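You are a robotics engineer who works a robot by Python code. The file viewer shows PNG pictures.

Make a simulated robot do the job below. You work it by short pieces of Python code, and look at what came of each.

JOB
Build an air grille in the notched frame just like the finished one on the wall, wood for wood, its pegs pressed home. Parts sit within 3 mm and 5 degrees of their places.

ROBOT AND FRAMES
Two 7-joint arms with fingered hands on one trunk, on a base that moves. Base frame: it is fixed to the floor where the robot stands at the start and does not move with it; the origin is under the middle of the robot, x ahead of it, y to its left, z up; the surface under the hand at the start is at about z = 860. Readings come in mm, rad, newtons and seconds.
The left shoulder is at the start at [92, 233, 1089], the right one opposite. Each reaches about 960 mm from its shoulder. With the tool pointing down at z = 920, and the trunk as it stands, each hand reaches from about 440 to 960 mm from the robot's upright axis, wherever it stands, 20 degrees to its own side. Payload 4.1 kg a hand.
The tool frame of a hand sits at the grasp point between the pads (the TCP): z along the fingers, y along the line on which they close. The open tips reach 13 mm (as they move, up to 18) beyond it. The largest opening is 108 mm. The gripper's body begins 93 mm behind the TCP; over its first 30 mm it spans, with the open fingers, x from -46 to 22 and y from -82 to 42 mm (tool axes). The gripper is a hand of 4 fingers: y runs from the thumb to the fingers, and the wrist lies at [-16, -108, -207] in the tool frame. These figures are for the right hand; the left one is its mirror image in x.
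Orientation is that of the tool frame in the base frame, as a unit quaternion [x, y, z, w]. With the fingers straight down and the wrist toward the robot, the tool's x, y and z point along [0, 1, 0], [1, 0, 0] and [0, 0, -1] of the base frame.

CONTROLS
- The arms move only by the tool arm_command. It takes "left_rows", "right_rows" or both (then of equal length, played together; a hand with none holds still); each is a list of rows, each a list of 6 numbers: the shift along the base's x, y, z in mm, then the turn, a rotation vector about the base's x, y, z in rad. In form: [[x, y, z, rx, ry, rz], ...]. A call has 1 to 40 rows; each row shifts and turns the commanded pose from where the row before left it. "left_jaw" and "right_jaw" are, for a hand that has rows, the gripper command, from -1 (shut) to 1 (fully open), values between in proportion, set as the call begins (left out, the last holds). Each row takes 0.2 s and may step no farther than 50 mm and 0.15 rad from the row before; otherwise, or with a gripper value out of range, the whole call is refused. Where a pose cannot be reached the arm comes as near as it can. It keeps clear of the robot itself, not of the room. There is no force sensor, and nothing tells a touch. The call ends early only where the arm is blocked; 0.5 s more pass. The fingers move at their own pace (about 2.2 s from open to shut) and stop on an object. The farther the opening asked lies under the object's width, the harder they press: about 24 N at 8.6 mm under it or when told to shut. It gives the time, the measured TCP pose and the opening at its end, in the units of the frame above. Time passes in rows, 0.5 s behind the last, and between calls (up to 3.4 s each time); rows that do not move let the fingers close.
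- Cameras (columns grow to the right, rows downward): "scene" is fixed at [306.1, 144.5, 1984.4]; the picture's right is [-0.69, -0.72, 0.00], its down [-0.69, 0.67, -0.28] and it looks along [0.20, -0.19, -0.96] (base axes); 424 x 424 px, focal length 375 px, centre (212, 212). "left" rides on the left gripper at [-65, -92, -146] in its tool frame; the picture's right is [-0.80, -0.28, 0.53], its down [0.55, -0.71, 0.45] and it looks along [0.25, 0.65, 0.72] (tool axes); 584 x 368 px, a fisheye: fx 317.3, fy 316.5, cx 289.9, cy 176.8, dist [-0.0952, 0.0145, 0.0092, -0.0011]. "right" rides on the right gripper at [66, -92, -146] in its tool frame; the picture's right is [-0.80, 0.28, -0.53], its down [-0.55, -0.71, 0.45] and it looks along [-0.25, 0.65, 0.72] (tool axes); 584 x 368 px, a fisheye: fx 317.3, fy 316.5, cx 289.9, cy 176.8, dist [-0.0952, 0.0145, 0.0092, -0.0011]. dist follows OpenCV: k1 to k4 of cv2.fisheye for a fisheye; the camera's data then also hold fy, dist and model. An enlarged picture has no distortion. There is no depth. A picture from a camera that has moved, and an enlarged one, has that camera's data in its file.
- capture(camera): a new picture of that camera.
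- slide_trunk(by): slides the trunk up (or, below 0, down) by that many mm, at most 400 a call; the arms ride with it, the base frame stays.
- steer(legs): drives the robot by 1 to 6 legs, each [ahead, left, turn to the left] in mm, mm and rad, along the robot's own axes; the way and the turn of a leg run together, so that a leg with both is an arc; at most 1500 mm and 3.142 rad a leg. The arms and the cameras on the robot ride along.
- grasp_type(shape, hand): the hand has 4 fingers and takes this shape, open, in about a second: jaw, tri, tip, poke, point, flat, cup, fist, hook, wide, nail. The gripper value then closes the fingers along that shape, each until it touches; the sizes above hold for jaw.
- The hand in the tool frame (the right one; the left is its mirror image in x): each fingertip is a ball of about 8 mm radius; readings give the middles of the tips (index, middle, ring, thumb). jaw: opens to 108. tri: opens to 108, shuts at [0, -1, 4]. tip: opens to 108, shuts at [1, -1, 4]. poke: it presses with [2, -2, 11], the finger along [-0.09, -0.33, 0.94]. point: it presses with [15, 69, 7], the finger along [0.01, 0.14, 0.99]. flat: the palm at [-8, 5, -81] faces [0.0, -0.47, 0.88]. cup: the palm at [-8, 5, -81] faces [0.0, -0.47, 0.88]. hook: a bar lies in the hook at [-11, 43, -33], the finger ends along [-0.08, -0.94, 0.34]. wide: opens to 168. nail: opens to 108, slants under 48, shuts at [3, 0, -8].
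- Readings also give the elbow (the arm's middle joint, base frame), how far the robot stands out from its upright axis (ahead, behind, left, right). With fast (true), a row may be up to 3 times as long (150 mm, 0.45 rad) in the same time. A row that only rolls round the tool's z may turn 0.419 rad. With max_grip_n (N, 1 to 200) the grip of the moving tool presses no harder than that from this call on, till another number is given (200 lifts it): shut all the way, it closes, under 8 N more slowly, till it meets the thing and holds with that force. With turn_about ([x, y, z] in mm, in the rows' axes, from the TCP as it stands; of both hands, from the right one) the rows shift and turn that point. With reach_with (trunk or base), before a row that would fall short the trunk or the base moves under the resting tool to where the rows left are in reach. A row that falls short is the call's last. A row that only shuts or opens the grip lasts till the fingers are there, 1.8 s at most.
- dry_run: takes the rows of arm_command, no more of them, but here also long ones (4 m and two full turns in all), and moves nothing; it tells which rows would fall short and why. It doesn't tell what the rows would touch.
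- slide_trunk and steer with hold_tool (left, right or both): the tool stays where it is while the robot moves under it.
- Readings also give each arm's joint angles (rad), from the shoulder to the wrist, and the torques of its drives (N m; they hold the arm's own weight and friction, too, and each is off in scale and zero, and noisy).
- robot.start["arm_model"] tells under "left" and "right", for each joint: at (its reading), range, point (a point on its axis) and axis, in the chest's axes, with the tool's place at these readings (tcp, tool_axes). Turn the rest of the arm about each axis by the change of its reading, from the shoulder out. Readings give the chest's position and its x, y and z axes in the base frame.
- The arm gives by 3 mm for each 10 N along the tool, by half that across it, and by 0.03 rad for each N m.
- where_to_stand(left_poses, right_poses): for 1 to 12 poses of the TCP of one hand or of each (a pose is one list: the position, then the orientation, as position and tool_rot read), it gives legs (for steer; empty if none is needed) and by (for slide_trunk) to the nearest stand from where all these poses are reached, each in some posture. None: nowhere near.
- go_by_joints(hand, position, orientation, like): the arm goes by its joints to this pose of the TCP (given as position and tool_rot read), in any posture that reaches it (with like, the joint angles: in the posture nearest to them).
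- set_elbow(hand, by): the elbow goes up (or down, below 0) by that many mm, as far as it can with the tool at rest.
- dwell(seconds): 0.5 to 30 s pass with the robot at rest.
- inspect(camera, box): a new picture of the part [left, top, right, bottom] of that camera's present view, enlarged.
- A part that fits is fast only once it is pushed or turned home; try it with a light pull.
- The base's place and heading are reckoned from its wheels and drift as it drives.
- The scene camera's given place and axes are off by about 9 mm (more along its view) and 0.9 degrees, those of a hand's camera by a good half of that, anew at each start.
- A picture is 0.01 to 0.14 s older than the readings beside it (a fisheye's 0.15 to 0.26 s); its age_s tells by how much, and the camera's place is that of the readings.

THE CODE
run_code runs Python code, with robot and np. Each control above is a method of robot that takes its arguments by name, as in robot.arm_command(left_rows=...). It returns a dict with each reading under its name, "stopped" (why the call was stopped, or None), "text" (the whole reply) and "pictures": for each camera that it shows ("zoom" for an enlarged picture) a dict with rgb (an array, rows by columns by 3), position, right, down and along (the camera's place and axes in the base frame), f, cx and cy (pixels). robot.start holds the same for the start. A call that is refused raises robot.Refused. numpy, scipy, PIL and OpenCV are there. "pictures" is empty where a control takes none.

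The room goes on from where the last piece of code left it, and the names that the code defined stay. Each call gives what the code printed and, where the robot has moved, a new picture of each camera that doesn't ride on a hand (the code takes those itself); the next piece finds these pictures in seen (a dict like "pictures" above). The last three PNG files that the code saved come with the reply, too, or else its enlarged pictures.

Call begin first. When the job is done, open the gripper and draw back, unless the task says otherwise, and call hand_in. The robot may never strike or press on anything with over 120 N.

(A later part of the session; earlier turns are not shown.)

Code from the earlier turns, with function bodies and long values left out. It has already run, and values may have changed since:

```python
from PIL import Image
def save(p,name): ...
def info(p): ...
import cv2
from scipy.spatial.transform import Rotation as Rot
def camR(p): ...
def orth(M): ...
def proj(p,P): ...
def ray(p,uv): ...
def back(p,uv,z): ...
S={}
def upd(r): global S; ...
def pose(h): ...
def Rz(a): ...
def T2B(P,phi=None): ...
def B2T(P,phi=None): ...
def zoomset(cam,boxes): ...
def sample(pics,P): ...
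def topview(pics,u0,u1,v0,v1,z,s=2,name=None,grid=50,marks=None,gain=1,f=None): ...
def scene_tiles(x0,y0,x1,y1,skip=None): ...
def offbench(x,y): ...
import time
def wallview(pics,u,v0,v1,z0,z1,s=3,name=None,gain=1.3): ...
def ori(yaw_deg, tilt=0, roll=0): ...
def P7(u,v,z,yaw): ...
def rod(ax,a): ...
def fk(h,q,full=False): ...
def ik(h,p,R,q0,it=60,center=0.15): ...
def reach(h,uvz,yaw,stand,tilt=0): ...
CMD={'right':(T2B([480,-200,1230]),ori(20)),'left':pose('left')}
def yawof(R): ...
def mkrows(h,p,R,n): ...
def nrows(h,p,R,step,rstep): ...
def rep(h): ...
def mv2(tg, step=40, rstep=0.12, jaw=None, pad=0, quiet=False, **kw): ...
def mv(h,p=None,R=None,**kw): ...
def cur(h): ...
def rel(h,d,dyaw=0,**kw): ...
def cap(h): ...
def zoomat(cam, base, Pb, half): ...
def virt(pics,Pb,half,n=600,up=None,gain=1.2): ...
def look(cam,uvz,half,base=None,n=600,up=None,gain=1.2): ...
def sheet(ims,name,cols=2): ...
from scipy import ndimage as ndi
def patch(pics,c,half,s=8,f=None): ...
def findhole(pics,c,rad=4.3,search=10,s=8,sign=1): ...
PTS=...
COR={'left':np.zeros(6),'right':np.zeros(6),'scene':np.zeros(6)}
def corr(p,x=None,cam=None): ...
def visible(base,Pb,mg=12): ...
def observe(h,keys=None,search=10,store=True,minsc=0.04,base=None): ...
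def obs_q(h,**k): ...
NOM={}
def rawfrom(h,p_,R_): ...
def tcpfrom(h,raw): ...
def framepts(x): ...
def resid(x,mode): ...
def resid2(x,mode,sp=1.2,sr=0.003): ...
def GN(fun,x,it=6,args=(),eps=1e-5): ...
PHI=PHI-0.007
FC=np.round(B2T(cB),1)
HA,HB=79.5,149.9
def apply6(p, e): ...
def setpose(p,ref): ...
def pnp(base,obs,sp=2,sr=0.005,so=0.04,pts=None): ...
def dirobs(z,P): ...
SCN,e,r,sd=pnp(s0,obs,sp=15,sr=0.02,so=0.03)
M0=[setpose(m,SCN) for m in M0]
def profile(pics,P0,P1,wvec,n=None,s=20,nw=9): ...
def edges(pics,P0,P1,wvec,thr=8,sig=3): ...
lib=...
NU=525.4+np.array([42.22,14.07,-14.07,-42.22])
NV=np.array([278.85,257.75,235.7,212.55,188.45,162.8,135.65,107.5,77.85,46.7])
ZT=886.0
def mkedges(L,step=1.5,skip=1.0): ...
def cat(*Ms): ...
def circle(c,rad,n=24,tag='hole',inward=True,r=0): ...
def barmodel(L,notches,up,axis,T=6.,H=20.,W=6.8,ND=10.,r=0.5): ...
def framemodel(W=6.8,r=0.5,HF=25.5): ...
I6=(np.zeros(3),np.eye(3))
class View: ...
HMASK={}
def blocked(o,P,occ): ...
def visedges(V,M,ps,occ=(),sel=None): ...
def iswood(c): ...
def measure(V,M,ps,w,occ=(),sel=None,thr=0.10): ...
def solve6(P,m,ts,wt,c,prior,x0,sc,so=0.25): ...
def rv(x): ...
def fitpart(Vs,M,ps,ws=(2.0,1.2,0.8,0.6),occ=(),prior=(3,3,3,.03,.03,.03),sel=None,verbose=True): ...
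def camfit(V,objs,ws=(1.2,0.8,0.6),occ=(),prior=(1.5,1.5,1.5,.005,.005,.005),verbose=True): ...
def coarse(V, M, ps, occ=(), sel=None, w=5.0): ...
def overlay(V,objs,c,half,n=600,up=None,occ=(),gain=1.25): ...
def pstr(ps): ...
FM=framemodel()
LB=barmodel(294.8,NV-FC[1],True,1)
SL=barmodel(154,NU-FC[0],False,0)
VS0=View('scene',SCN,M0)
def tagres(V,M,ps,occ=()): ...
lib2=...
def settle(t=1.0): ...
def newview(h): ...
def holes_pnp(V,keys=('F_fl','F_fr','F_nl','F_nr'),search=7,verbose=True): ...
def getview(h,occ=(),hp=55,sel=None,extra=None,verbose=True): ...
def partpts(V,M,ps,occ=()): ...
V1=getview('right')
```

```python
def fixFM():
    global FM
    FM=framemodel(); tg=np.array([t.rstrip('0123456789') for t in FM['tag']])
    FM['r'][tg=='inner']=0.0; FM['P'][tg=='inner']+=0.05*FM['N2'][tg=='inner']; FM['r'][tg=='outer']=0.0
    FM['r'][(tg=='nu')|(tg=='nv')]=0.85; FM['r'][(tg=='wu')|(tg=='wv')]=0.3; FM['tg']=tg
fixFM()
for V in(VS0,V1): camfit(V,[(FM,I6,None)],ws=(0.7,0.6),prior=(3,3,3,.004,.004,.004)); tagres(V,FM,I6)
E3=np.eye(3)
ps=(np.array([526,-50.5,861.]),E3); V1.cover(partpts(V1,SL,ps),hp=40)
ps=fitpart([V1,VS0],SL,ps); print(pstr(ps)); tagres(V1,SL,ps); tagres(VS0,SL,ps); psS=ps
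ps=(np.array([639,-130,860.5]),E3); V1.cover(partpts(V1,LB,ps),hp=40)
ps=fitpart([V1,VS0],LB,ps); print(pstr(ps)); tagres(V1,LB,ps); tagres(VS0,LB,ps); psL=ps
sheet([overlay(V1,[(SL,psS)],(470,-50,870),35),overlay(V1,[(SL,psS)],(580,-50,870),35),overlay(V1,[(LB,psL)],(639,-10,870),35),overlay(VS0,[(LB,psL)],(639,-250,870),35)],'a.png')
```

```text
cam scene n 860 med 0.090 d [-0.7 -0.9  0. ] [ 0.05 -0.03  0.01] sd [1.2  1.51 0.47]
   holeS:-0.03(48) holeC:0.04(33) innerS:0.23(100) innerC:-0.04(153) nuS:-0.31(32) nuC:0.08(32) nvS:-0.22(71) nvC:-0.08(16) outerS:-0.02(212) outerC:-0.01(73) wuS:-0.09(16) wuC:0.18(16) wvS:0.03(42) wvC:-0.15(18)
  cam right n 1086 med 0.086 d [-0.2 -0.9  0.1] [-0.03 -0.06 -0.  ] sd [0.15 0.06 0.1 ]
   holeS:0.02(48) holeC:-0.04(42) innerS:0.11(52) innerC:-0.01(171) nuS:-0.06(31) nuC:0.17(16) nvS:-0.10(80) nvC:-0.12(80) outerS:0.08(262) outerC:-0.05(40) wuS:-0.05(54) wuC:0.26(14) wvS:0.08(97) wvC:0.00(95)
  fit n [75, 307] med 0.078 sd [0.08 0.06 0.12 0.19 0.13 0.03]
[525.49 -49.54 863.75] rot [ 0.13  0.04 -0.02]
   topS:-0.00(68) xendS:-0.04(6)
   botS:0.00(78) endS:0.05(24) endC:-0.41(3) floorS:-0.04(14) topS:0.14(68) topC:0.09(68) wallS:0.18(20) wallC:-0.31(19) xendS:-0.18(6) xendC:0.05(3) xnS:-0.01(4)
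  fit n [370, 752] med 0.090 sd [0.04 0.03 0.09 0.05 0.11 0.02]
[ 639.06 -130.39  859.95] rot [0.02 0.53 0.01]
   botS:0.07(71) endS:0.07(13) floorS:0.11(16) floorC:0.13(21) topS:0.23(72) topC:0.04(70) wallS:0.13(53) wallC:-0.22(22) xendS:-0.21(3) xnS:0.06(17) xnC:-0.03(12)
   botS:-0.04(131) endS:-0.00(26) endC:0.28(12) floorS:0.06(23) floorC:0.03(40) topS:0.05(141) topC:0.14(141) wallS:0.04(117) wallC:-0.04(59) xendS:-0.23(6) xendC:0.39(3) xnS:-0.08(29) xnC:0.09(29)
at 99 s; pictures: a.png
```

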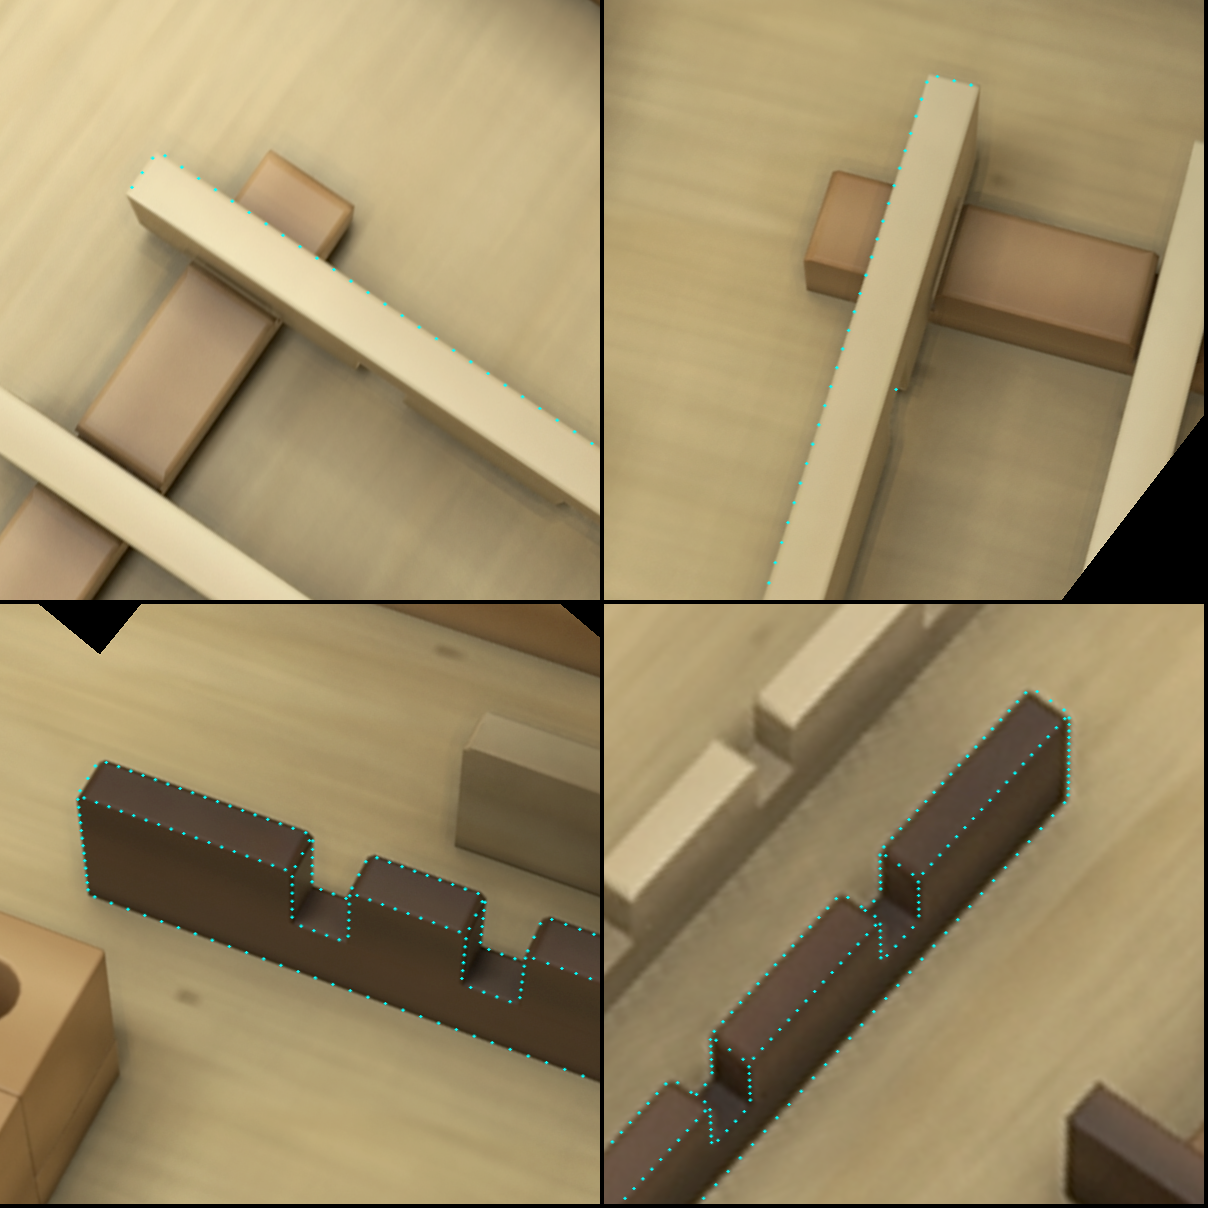

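```python
LB=barmodel(294.8,NV-FC[1],True,1,r=0.3); SL=barmodel(154,NU-FC[0],False,0,r=0.3)
for M in(LB,SL): M['r'][M['tag']=='xn']=0.6
def jawval(gap): return float(np.clip(gap/108*2-1,-1,1))
def grip(h,gap=None,val=None,n=1,**kw):
    v=jawval(gap) if val is None else val
    r=upd(robot.arm_command(**{h+'_rows':[[0.]*6]*n,h+'_jaw':v},**kw))
    if r['stopped']: print('STOPPED',r['stopped'])
    print(h,'gap',S[h+'_finger_gap'],S[h+'_fingertips']); return r
mv('right',(530,150,980),0); mv('left',(600,340,980),ori(-90,-30))
ims=[]
for shape in('jaw','tri','tip','nail'):
    upd(robot.grasp_type(shape=shape,hand='right')); grip('right',12,n=3); settle()
    b=corr(cap('left')); ims.append(look('left',(530,150,1005),50,b,n=450,gain=1.6))
    b=corr(cap('right')); ims.append(look('right',(530,150,985),40,b,n=450,gain=1.6))
sheet(ims[0::2]+ims[1::2],'a.png',4)
```

```text
right cmd [530. 150. 980.] meas [533.2 151.3 979.8] rot [-0.28  0.2  -0.16] dRot [-0.28  0.2  -0.16] gap 107.8
left cmd [600. 340. 980.] meas [602.7 340.7 978.7] rot [-23.56 -23.42 -87.55] dRot [0.02 0.14 0.17] gap 107.5
right gap 11.3 [[8.7, 13.1, 4.7], [-10.0, 14.1, 5.5], [-27.2, 13.5, 0.5], [-0.6, -13.8, 2.8]]
right gap 10.5 [[8.8, 12.8, 4.3], [-9.8, 14.4, 5.1], [-27.2, -8.1, -59.7], [0.3, -15.4, 2.9]]
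right gap 11.0 [[1.4, 14.6, 4.5], [-10.4, -4.0, -50.0], [-27.2, -8.1, -59.7], [0.5, -14.9, 4.3]]
right gap 11.7 [[1.8, 13.7, -6.6], [-9.9, -5.1, -50.4], [-27.2, -8.1, -59.7], [1.1, -14.0, -9.0]]
at 123 s; pictures: scene, a.png
```

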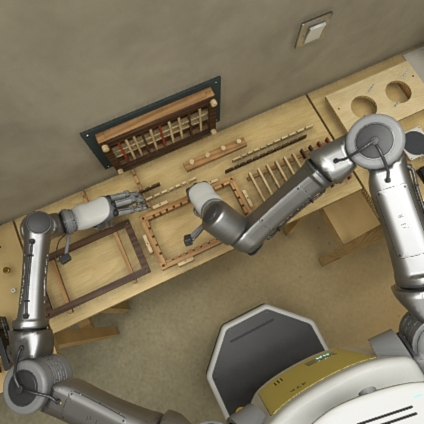

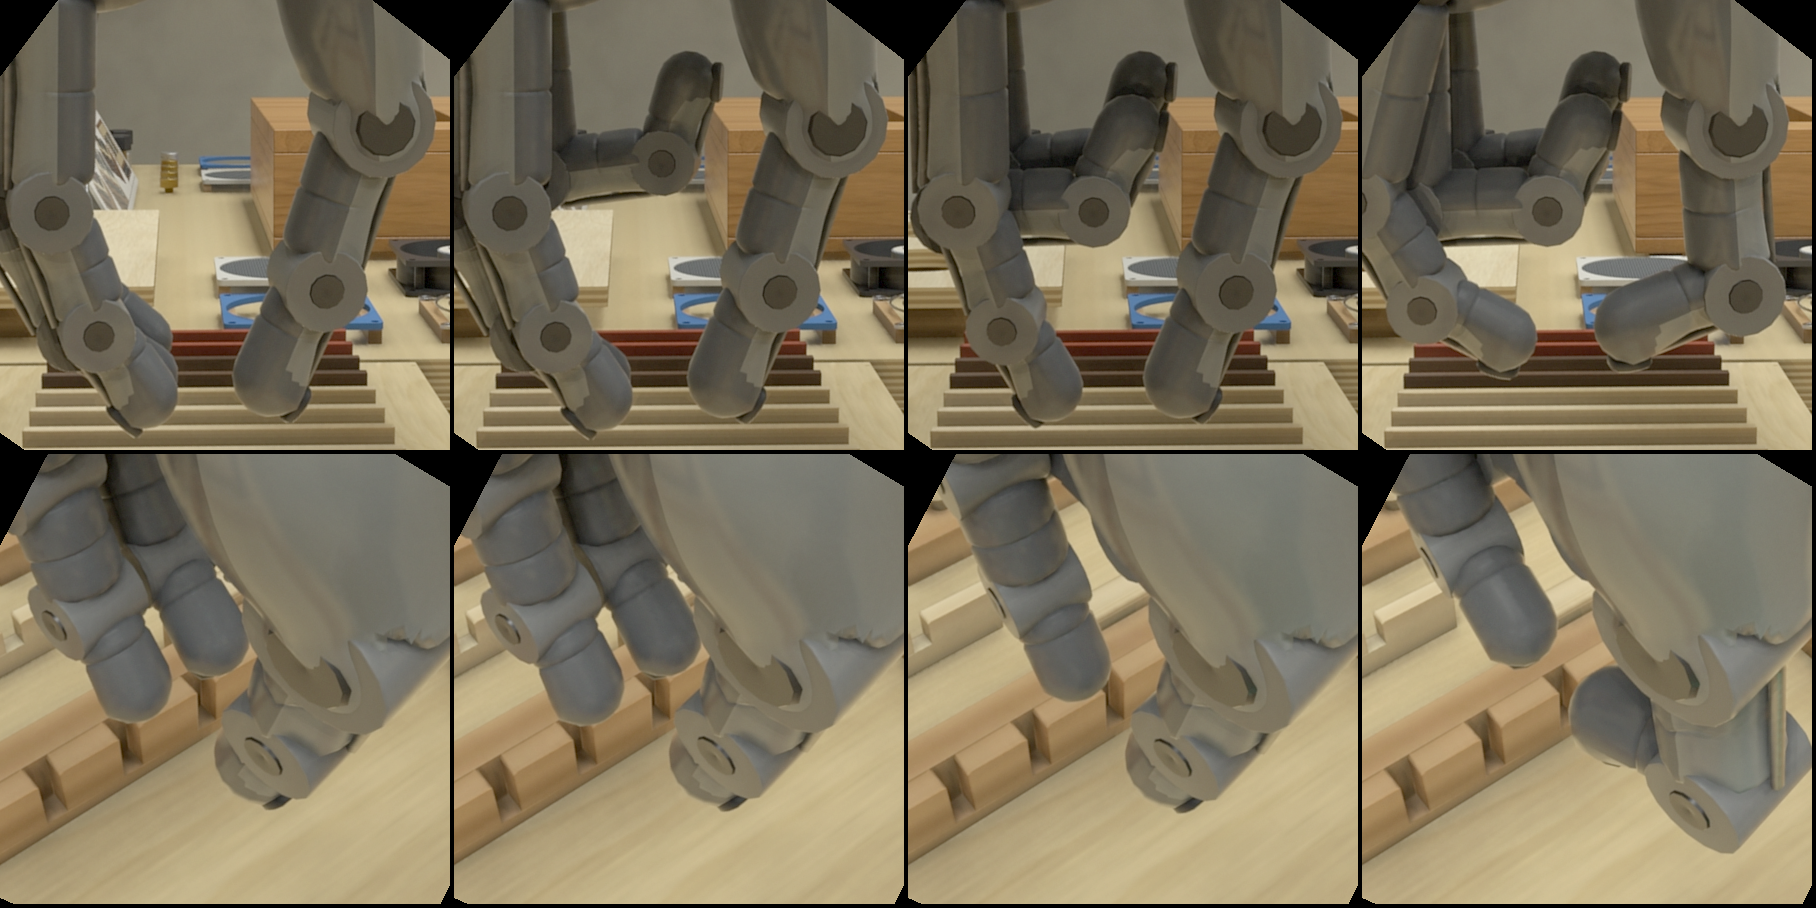

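```python
lib3=r'''
def mount(h):
    # true camera in the tool frame
    t,M=NOM[h]; c=COR[h]; return t+c[:3]@M+TOFF[h], rv(c[3:]).T@M
def tcp_of(V):
    t,M=mount(V.cam); R=V.M.T@M; return V.o-R@t,R
def RT(R): return Rz(PHI).T@R.as_matrix()
def tips(h,ps): return np.array(S[h+'_fingertips'])@ps[1].T+ps[0]
def drawballs(V,C,c,half,n=500,r=8,gain=1.6,up=None):
    V.add(zoomat(V.cam,V.pic(),T2B(c),half*1.2))
    v=virt([V.pic(V.pics[-1])],T2B(c),half,n,up,gain); im=v['rgb'].copy()
    for P in C:
        u=proj(v,T2B(P)); rr=r*v['f']/np.linalg.norm(P-V.o); cv2.circle(im,(int(u[0]*16),int(u[1]*16)),int(rr*16),(0,255,255),1,cv2.LINE_AA,4)
    return im
'''
open('lib3.py','w').write(lib3); exec(lib3); TOFF={'left':np.zeros(3),'right':np.zeros(3)}
upd(robot.grasp_type(shape='tri',hand='right')); grip('right',12,n=3)
mv('right',(530,110,915),0); mv('left',(600,340,950),ori(-90,-20)); settle()
VR=getview('right'); VL=getview('left')
ps=tcp_of(VR); print(pstr((ps[0],ps[1]@RT(CMD['right'][1]).T))); Cc=tips('right',ps)[[0,1,3]]
ps2=tcp_of(VL); print(pstr((ps2[0],ps2[1]@RT(CMD['left'][1]).T)))
sheet([drawballs(VR,Cc,Cc.mean(0),30),drawballs(VL,Cc,Cc.mean(0),30)],'a.png')
```

```text
right gap 10.7 [[9.1, 13.2, 4.1], [-9.9, 11.8, 4.4], [-27.2, -8.1, -59.7], [1.3, -11.4, 3.3]]
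right cmd [530. 110. 915.] meas [529.9 111.9 913.7] rot [ 0.07  0.09 -0.16] dRot [ 0.07  0.09 -0.16] gap 12.3
left cmd [600. 340. 950.] meas [602.1 341.8 948.4] rot [-15.68 -15.98 -89.01] dRot [-0.17 -0.19  0.01] gap 107.5
  holes ['F_fl']
  cam right n 875 med 0.099 d [-0.6 -1.1 -1.9] [-0.13 -0.04  0.02] sd [0.11 0.1  0.07]
  holes ['F_fl', 'F_fr', 'F_nl', 'F_nr']
  cam left n 1254 med 0.104 d [-1.   1.   0.7] [ 0.08  0.08 -0.05] sd [0.08 0.04 0.07]
[528.96 111.57 912.73] rot [ 0.    0.06 -0.11]
[600.82 342.38 948.62] rot [-0.26 -0.06 -0.11]
at 129 s; pictures: scene, a.png
```

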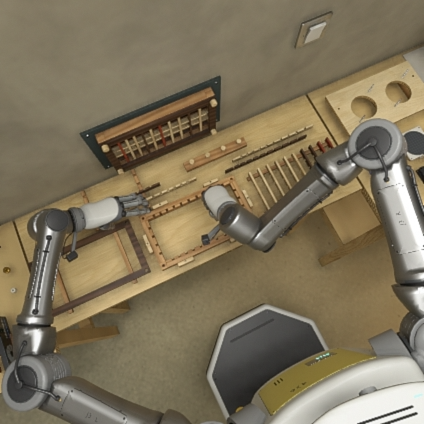

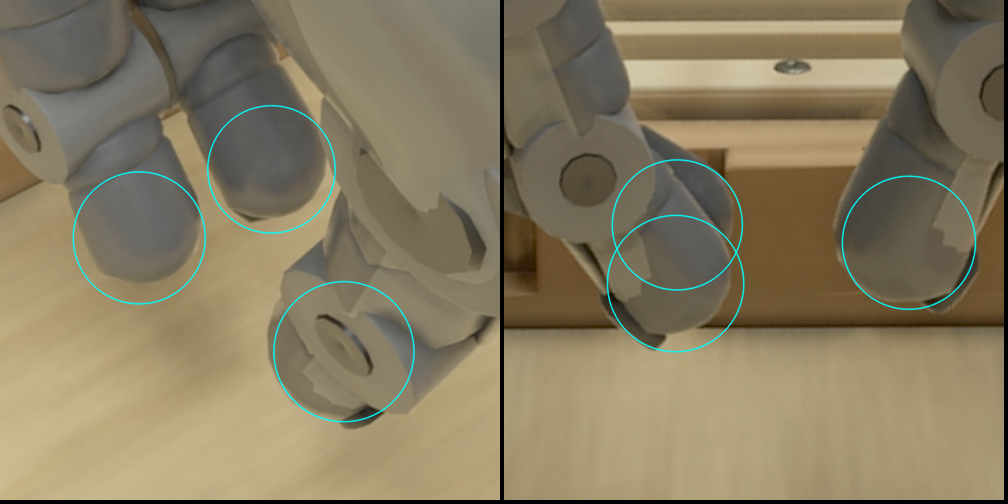

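```python
TOFF['right']=np.array([0,-1,1.0])
PARTS={}
Z180=Rz(np.pi)
init={'LdR':(LB,[639,-130.4,860],E3),'LlR':(LB,[663.8,-168,860],E3),'LdL':(LB,[690.5,368.5,864],Z180),'LlL':(LB,[659,258,863.3],Rot.from_rotvec([np.radians(1.3),0,0]).as_matrix()@Z180)}
for i in range(10): init['S%d'%i]=(SL,[525.5,-49.5-31.15*i,864],E3)
for k,(M,t,R) in init.items():
    ps=fitpart([VS0],M,(np.array(t,float),R),ws=(2,1.5,1,.7,.6),prior=(3,3,.2 if k!='LlL' else 2,.002 if k!='LlL' else .02,.002,.03),verbose=False); PARTS[k]=[M,ps]; print(k,pstr((ps[0],ps[1]@R.T)))
mv('right',(530,-60,960),0); mv('left',(560,420,1000),ori(-30,-20)); settle()
VL=getview('left'); save(VL.base,'a.png')
ims=[overlay(VS0,[tuple(PARTS[k])],PARTS[k][1][0]+[0,100,10],60,up=T2B([1,0,0])) for k in('LdL','LlL')]
ims+=[look('left',P,50,VL.pic()) for P in[(740,310,965),(606,352,872)]]
LKW=ims[2]; sheet(ims,'b.png')
```

```text
LdR [ 639.16 -130.38  860.01] rot [-0.    0.01 -0.  ]
LlR [ 663.49 -168.15  859.98] rot [ 0.01 -0.05 -0.08]
LdL [690.6  368.69 864.04] rot [-0.01  0.01 -0.02]
LlL [658.22 257.7  863.44] rot [-0.1   0.05  0.33]
S0 [525.51 -49.54 864.  ] rot [ 0.    0.01 -0.03]
S1 [525.48 -80.72 864.  ] rot [-0.03  0.01 -0.03]
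S2 [ 525.51 -111.88  864.  ] rot [ 0.01  0.01 -0.03]
S3 [ 525.5  -143.07  864.01] rot [-0.02  0.   -0.02]
S4 [ 525.48 -174.24  864.  ] rot [ 0.02  0.01 -0.  ]
S5 [ 525.46 -205.42  864.  ] rot [ 0.03  0.01 -0.  ]
S6 [ 525.54 -236.79  863.99] rot [ 0.05  0.02 -0.05]
S7 [ 525.52 -267.96  863.99] rot [ 0.04  0.03 -0.01]
S8 [ 525.5  -299.12  863.98] rot [ 0.01  0.03 -0.04]
S9 [ 525.5  -330.3   863.98] rot [ 0.01  0.03 -0.06]
right cmd [530. -60. 960.] meas [530.  -60.7 960.8] rot [ 0.13  0.19 -0.16] dRot [ 0.13  0.19 -0.16] gap 12.3
left cmd [ 560.  420. 1000.] meas [ 563.7  418.2 1000.3] rot [ -5.28 -19.58 -29.49] dRot [-0.08 -0.01  0.19] gap 107.5
  holes ['F_fl', 'F_fr', 'F_nl']
  cam left n 1120 med 0.084 d [-0.1  0.1  0.3] [-0.02  0.08 -0.11] sd [0.11 0.06 0.12]
at 135 s; pictures: scene, a.png, b.png
```

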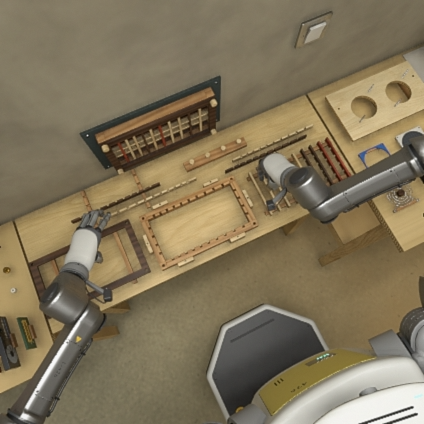

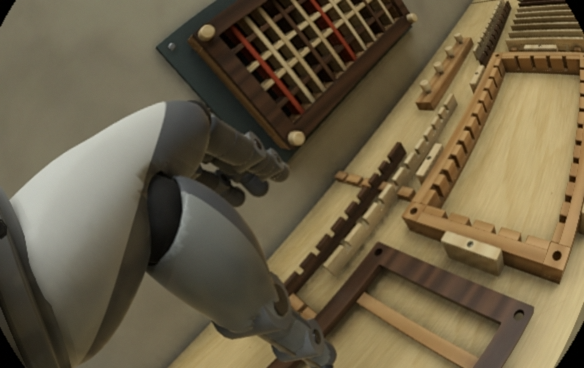

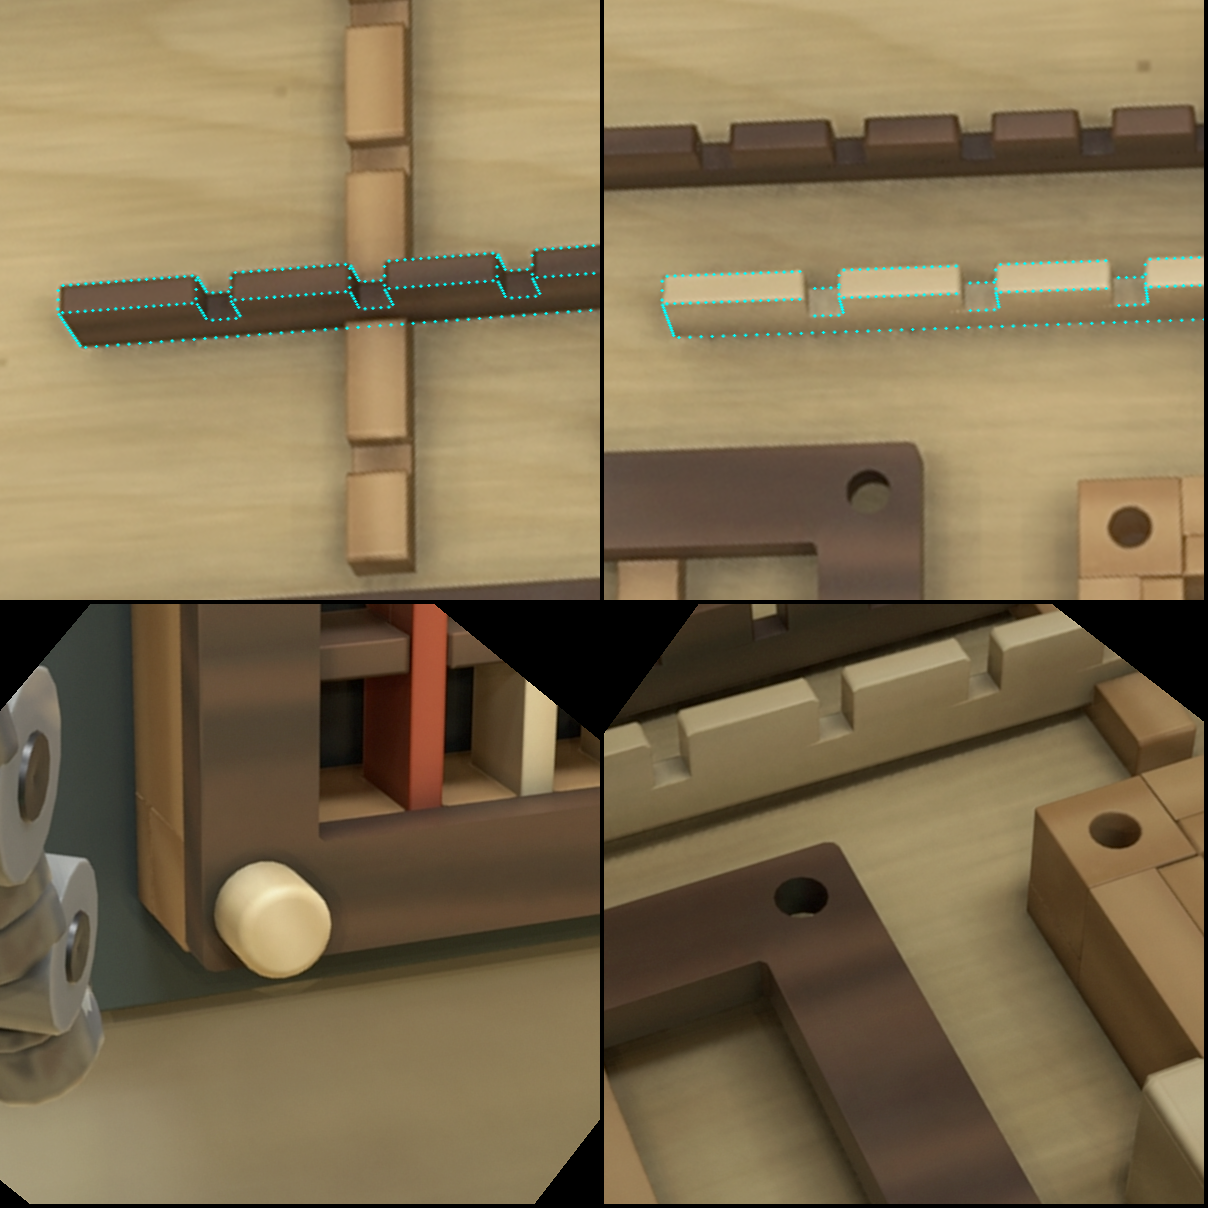

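```python
def triang(rays):
    A=np.zeros((3,3));b=np.zeros(3)
    for o,d in rays: Q=np.eye(3)-np.outer(d,d); A+=Q; b+=Q@o
    return np.linalg.solve(A,b)
def rayT(p,uv): return B2T(p['position']),B2T(ray(p,uv))
g=np.array([[745,v,z] for v in np.arange(0,330,15) for z in np.arange(950,1145,15)],float)
HMASK.pop('left'); VW=View('left',VL.pic()); VW.cover(g,hp=60)
A=wallview(VW.allpics(),748,-20,345,935,1160,3)
vs=virt(VS0.allpics(),T2B([740,310,965]),50)
B=overlay(VS0,[],(740,310,965),50)
Image.fromarray(A).save('a.png'); Image.fromarray(B).save('b.png')
```

```text
at 135 s; pictures: a.png, b.png
```

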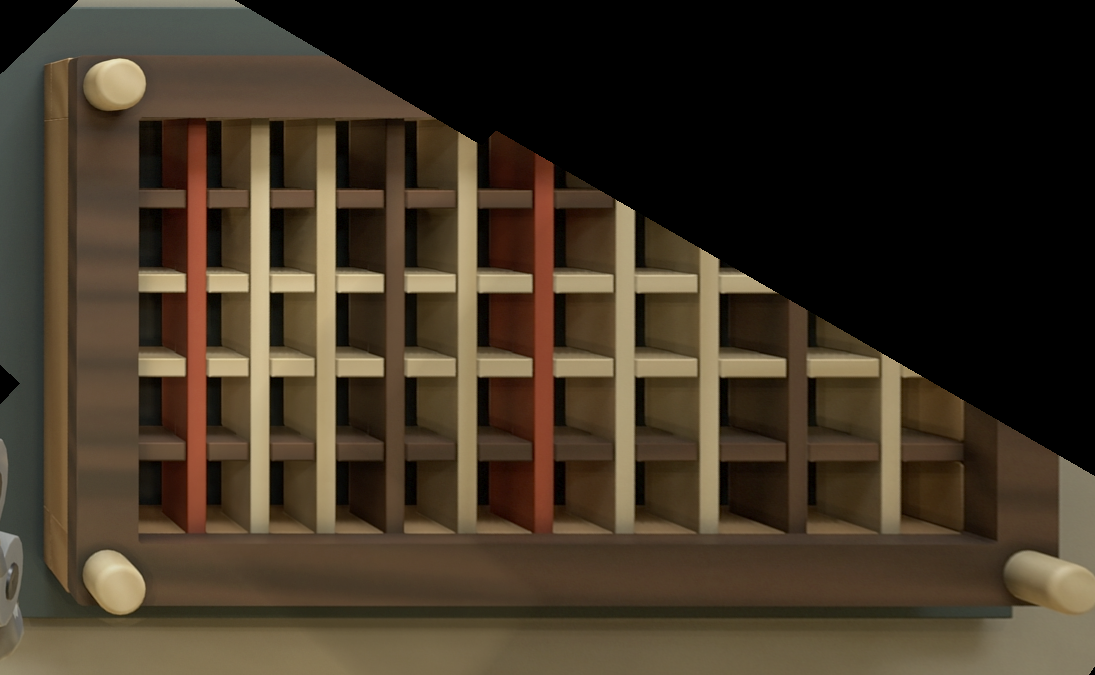

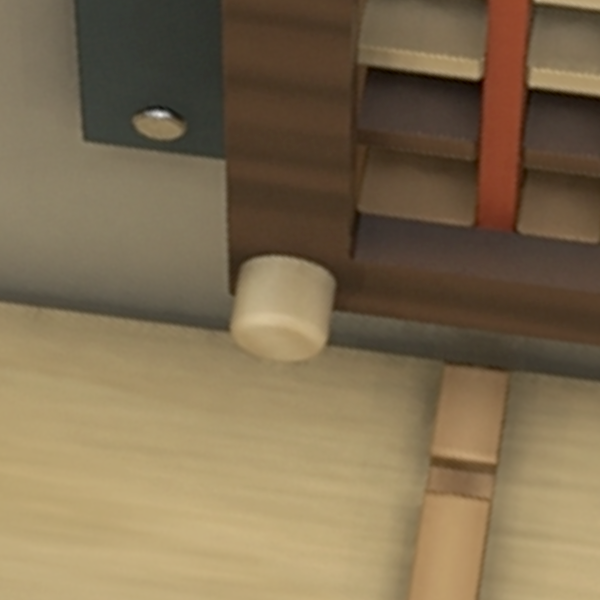

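```python
print('model peg top',triang([rayT(LKW,[283,327]),rayT(vs,[279,338])]))
lib4=r'''
def dpose(ps,u,R): # deviation of a measured TCP from a bench target
    return ps[0]-np.asarray(u,float), Rot.from_matrix(ps[1]@RT(R).T).as_rotvec()
def partview(h,keys,main=None,hp=45,do_coarse=True,withframe=False,verbose=True):
    V=newview(h); objs=[(PARTS[k][0],PARTS[k][1],None) for k in keys]
    if withframe: objs.append((FM,I6,None))
    for M,ps,_ in objs: V.cover(partpts(V,M,ps),hp=hp,maxn=4)
    if do_coarse: V.o=V.o-coarse(V,objs[0][0],objs[0][1],w=4)
    camfit(V,objs,ws=(1.5,1.0,0.7,0.6),verbose=verbose); return V
def correct(h,V,u,R,rot=True,**kw):
    # move so that the true TCP (as seen in V) comes to u,R
    d,w=dpose(tcp_of(V),u,R)
    Rn=Rot.from_rotvec(T2B(-w))*CMD[h][1] if rot else Rot.from_matrix(Rz(PHI)@RT(R))
    return mv(h,cur(h)-d,Rn,**kw)
'''
open('lib4.py','w').write(lib4); exec(lib4)
mv('left',(500,480,1050),ori(-20))
mv('right',(600,-300,960),0); mv('right',(663.5,-301,905),0,step=25); settle()
V=partview('right',['LlR','LdR']); ps=tcp_of(V); print(pstr((ps[0],ps[1]@RT(ori(0)).T)))
save(V.base,'a.png'); sheet([overlay(V,[tuple(PARTS['LlR']),tuple(PARTS['LdR'])],c,45) for c in[(655,-280,875),(655,-170,875)]],'b.png')
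```

```text
model peg top [734.434 313.659 962.354]
left cmd [ 500.  480. 1050.] meas [ 503.5  479.9 1051.1] rot [ -0.09   0.07 -20.12] dRot [-0.08  0.08 -0.12] gap 107.5
right cmd [ 600. -300.  960.] meas [ 598.4 -300.6  960.4] rot [ 0.23  0.12 -0.  ] dRot [ 0.23  0.12 -0.  ] gap 12.3
right cmd [ 663.5 -301.   905. ] meas [ 661.1 -301.   906.1] rot [ 0.13  0.19 -0.16] dRot [ 0.13  0.19 -0.16] gap 12.3
  cam right n 1171 med 0.058 d [ 2.  -2.2 -1.5] [ 0.17 -0.26  0.09] sd [0.2  0.18 0.14]
[ 663.93 -303.11  905.76] rot [ 0.22 -0.19 -0.03]
at 141 s; pictures: scene, a.png, b.png
```

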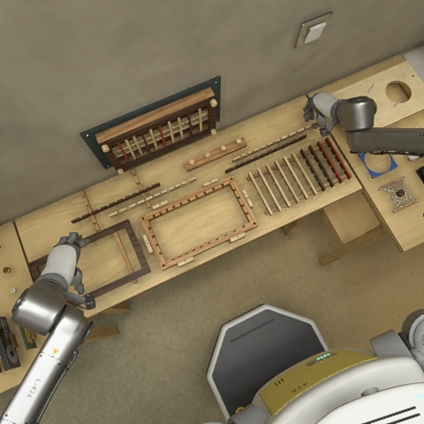

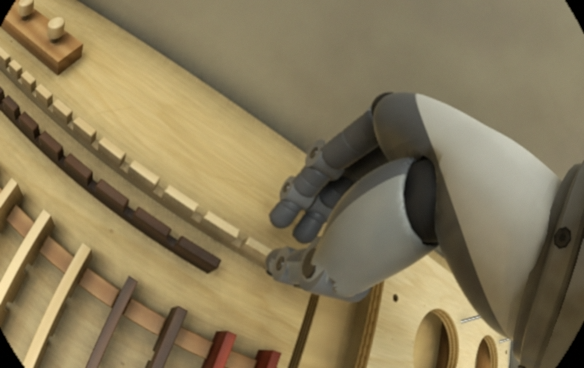

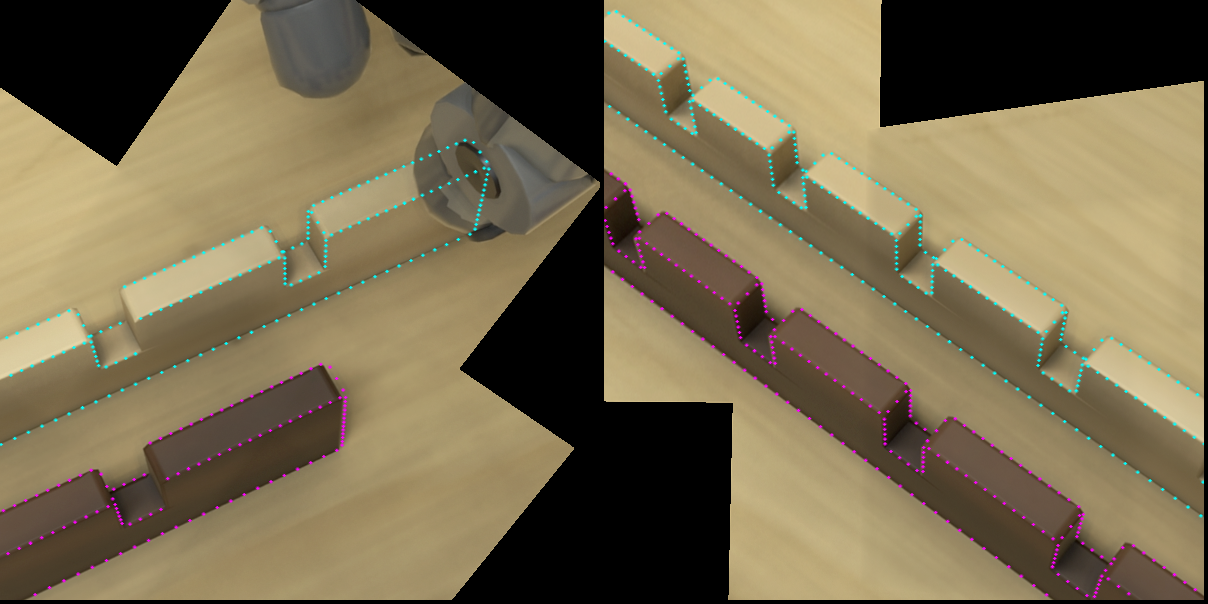

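```python
correct('right',V,(663.2,-301,877.5),ori(0),step=10,pad=2); settle(0.6)
V=partview('right',['LlR','LdR']); ps=tcp_of(V); print(pstr((ps[0],ps[1]@RT(ori(0)).T)),tips('right',ps))
grip('right',val=-1,n=3,max_grip_n=7); settle(0.6)
grip('right',val=-1,n=3,max_grip_n=20); settle(0.6)
V=newview('right'); k='LlR'
for kk in('LlR','LdR'): V.cover(partpts(V,*PARTS[kk]),hp=45,maxn=4)
V.o=V.o-coarse(V,*PARTS['LdR'],w=4); camfit(V,[(*PARTS['LdR'],None)],ws=(1.5,1,.7,.6))
pb=fitpart([V],*PARTS[k]); print(pstr(pb)); ps=tcp_of(V); print(pstr((ps[0],ps[1]@RT(ori(0)).T)))
sheet([overlay(V,[(LB,pb),tuple(PARTS['LdR'])],c,45) for c in[(655,-280,875),(655,-100,875)]],'b.png')
```

```text
right cmd [ 662.8 -298.9  876.7] meas [ 663.8 -298.6  877.3] rot [-0.47  0.33 -0.16] dRot [-0.24  0.14 -0.19] gap 12.3
  cam right n 1223 med 0.064 d [ 0.9 -2.  -2.5] [ 0.19 -0.15  0.09] sd [0.16 0.15 0.13]
[ 665.92 -300.51  876.21] rot [-0.26  0.11  0.01] [[ 679.207 -290.827  872.145]
 [ 679.21  -310.429  871.832]
 [ 657.933 -327.447  936.049]
 [ 651.311 -300.728  873.241]]
right gap 2.0 [[9.6, 7.7, 4.2], [-8.8, 7.3, 4.3], [-27.0, -6.6, -66.8], [0.2, -9.5, 2.7]]
right gap 0.1 [[7.8, 6.8, 3.7], [-5.9, 6.0, 3.7], [-28.2, -3.4, -71.2], [0.2, -9.5, 2.7]]
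  cam right n 551 med 0.069 d [ 0.1 -1.4 -2.3] [-0.08 -0.39 -0.04] sd [0.29 0.24 0.17]
  fit n [303] med 0.336 sd [0.12 0.05 0.13 0.13 0.35 0.07]
[ 663.44 -167.79  859.61] rot [-1.3   2.96 -0.32]
[ 665.55 -300.77  877.16] rot [-0.54 -0.14 -0.13]
at 147 s; pictures: scene, b.png
```

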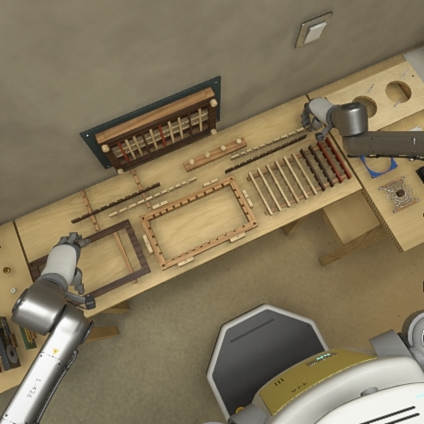

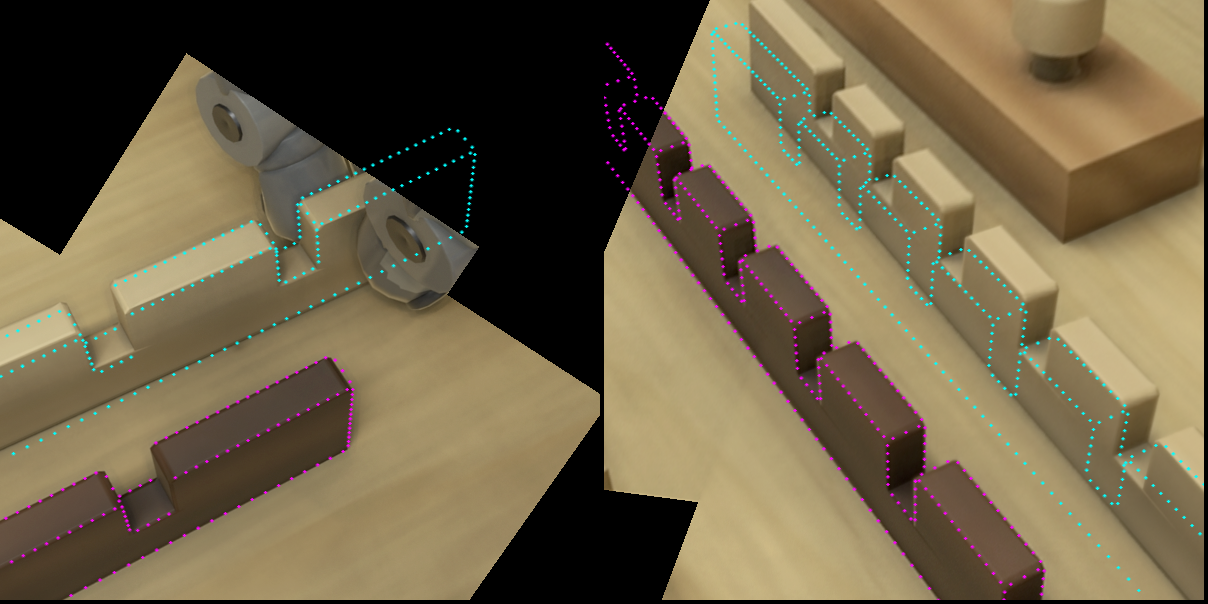

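```python
lib5=r'''
def search(Vs,M,ps,piv,occ=(),sel=None,w=4.0,yaws=(0,),pitches=(0,),zs=None):
    # grid search: shift, yaw and pitch about the pivot
    t,R=ps; ax=R[:,1-M['dims'][3]] if 'dims' in M else np.array([1.,0,0]); best=(-1,)
    V=Vs[0]; a=np.asarray(piv,float)-V.o; a/=np.linalg.norm(a); e1=np.cross(a,[0.3,0.9,0.1]); e1/=np.linalg.norm(e1); e2=np.cross(a,e1)
    g=np.arange(-w,w+.01,0.4); X,Y=np.meshgrid(g,g); Dd=X.reshape(-1,1)*e1+Y.reshape(-1,1)*e2
    dt=0.2; n=int(1.5*w/dt)+2; tt=np.arange(-n,n+1)*dt
    for y in yaws:
        for p_ in pitches:
            dR=Rz(np.radians(y))@rv(ax*np.radians(p_)); q=(piv+dR@(t-piv),dR@R); sc=0
            for V in Vs:
                i,P,m,sil,dist=visedges(V,M,q,occ,sel)
                if len(i)==0: continue
                C,f=V.col(P[:,None]+tt[None,:,None]*m[:,None]); ok=f>0; P,m,C=P[ok],m[ok],C[ok]
                G=np.linalg.norm(np.gradient(C,axis=1),axis=2)/dt/(C.mean(2)+25); wood=ndi.minimum_filter1d(iswood(C).astype(np.uint8),7,axis=1)
                G=ndi.gaussian_filter1d(np.minimum(G,0.3)*wood,2.5,axis=1)
                k=np.clip(np.round((Dd@m.T)/dt).astype(int)+n,0,2*n); sc=sc+G[np.arange(len(P))[None],k].sum(1)
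            if sc.max()>best[0]: best=(sc.max(),(q[0]+Dd[sc.argmax()],q[1]),y,p_,Dd[sc.argmax()])
    return best
def inhand(tcp,pb): return tcp[1].T@(pb[0]-tcp[0]),tcp[1].T@pb[1]
def fromhand(tcp,ph): return tcp[0]+tcp[1]@ph[0],tcp[1]@ph[1]
def dev(ps,R=np.eye(3)): return pstr((ps[0],ps[1]@R.T))
'''
open('lib5.py','w').write(lib5); exec(lib5)
t=time.time(); b=search([V],LB,PARTS['LlR'][1],ps[0],yaws=np.arange(-4,4.1,.5),pitches=(-1,-.5,0,.5,1),w=3); print(b[2:],time.time()-t)
pb=fitpart([V],LB,b[1],ws=(1.5,1,.7,.6)); print(pstr(pb))
sheet([overlay(V,[(LB,pb),tuple(PARTS['LdR'])],c,45) for c in[(655,-280,875),(655,-100,875)]],'b.png')
```

```text
(-1.5, 0.5, array([ 0.344, -0.362,  0.388])) 2.420315742492676
  fit n [655] med 0.049 sd [0.06 0.05 0.09 0.06 0.12 0.04]
[ 666.81 -167.77  860.45] rot [-0.11  4.27 -1.89]
at 147 s; pictures: b.png
```

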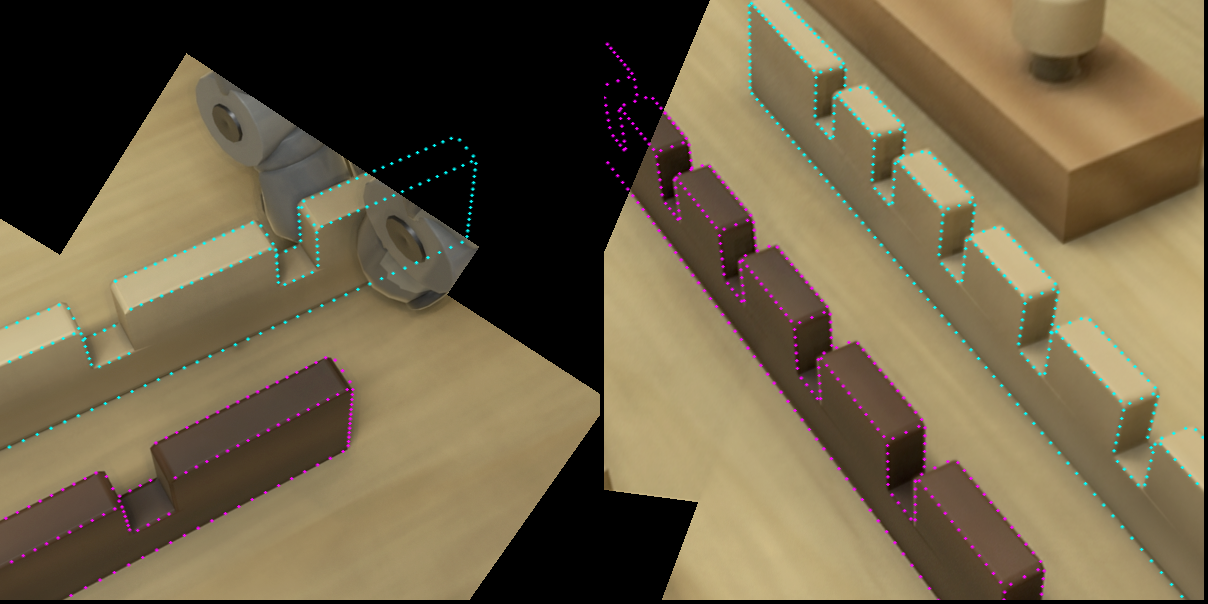

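```python
lib6=r'''
def cmdT(h): return cur(h),RT(CMD[h][1])
def movepart(h,pb,tg,gain=1.0,**kw):
    # move the hand by the rigid motion that takes the part from pb to tg
    w=Rot.from_matrix(tg[1]@pb[1].T).as_rotvec()*gain; dR=rv(w); p,R=cmdT(h)
    return mv(h,pb[0]+(tg[0]-pb[0])*gain+dR@(p-pb[0]),Rot.from_matrix(Rz(PHI)@dR@R),**kw)
def heldfit(V,M,ph,wide=True,hp=45,occ=(),maxn=5,Vs=()):
    tcp=tcp_of(V); pb=fromhand(tcp,ph); V.cover(partpts(V,M,pb),hp=hp,maxn=maxn)
    if wide: 
        b=search([V],M,pb,tcp[0],occ=occ,yaws=np.arange(-3,3.1,.75),pitches=(-1.5,-.75,0,.75,1.5),w=3); pb=b[1]
    pb=fitpart([V]+list(Vs),M,pb,ws=(1.5,1,.7,.6),occ=occ); return pb,inhand(tcp,pb)
'''
open('lib6.py','w').write(lib6); exec(lib6)
PH=inhand(ps,pb)
movepart('right',pb,(pb[0]+[0,0,5],pb[1]),step=3,pad=1)
movepart('right',(pb[0]+[0,0,5],pb[1]),(np.array([679,-170,865.]),E3),step=5,rstep=0.02,pad=2); settle()
V=partview('right',['LdR']); pb,PH2=heldfit(V,LB,PH); print(pstr(pb)); print(pstr((PH2[0]-PH[0],PH2[1]@PH[1].T)),S['right_fingertips'])
sheet([overlay(V,[(LB,pb),tuple(PARTS['LdR'])],c,45) for c in[(665,-280,875),(665,-80,875)]],'b.png')
```

```text
right cmd [ 662.8 -298.9  881.7] meas [ 661.6 -298.7  882.4] rot [-0.56  0.4  -0.16] dRot [-0.34  0.21 -0.19] gap 1.0
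right cmd [ 678.1 -301.2  880.8] meas [ 678.4 -301.2  882.4] rot [-0.16 -3.97  2.04] dRot [-0.06  0.11  0.12] gap 0.2
  cam right n 422 med 0.063 d [ 1.7 -2.1 -2. ] [-0.1  -0.47 -0.16] sd [0.3  0.31 0.18]
  fit n [679] med 0.073 sd [0.06 0.04 0.08 0.05 0.13 0.04]
[ 683.53 -170.77  863.23] rot [-1.15 -0.91 -1.67]
[-1.18  4.82  4.1 ] rot [-0.84 -1.66  1.76] [[10.0, 6.8, 3.3], [-12.6, 6.3, 3.9], [-28.2, -3.4, -71.2], [0.8, -8.8, 3.0]]
at 151 s; pictures: scene, b.png
```

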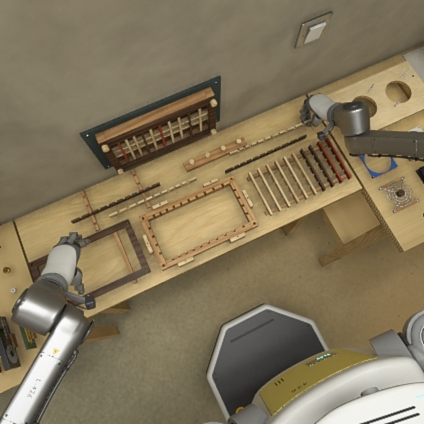

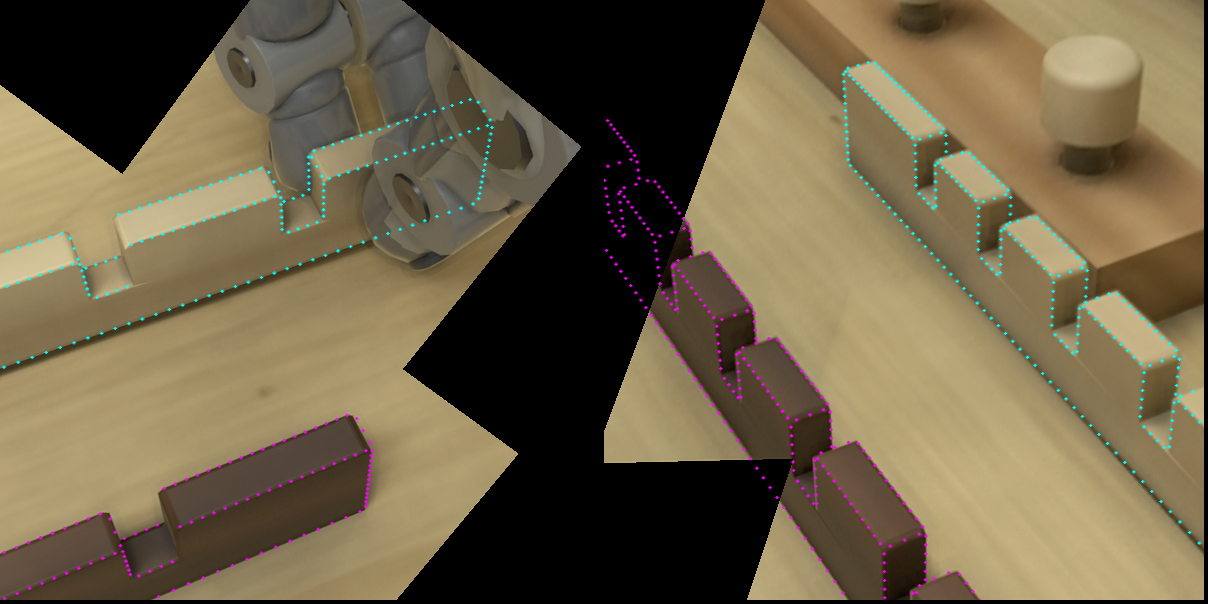

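```python
PH=PH2
tg=(np.array([678.5,-170.5,862.]),rv([np.radians(-0.6),0,0]))
movepart('right',pb,tg,step=3,rstep=0.01,pad=2); settle()
V=partview('right',['LdR']); pb,PH2=heldfit(V,LB,PH); print(pstr(pb)); print(pstr((PH2[0]-PH[0],PH2[1]@PH[1].T)),S['right_fingertips'])
sheet([overlay(V,[(LB,pb),tuple(PARTS['LdR'])],c,45) for c in[(665,-280,875),(665,-80,875)]],'b.png')
```

```text
right cmd [ 677.1 -301.2  878.4] meas [ 676.8 -302.1  879.4] rot [ 0.4  -3.39  3.59] dRot [-0.1  -0.21  0.03] gap 0.2
  cam right n 434 med 0.069 d [ 0.9 -2.2 -1.7] [-0.11 -0.5   0.06] sd [0.3  0.31 0.19]
  fit n [681] med 0.083 sd [0.06 0.05 0.08 0.05 0.14 0.04]
[ 674.72 -169.68  862.79] rot [-0.39  0.59  1.32]
[ 1.23 -3.67 -2.19] rot [ 0.84  0.75 -1.38] [[10.0, 6.8, 3.3], [-10.6, 6.4, 3.4], [-28.2, -3.4, -71.2], [0.8, -8.8, 3.0]]
at 154 s; pictures: scene, b.png
```

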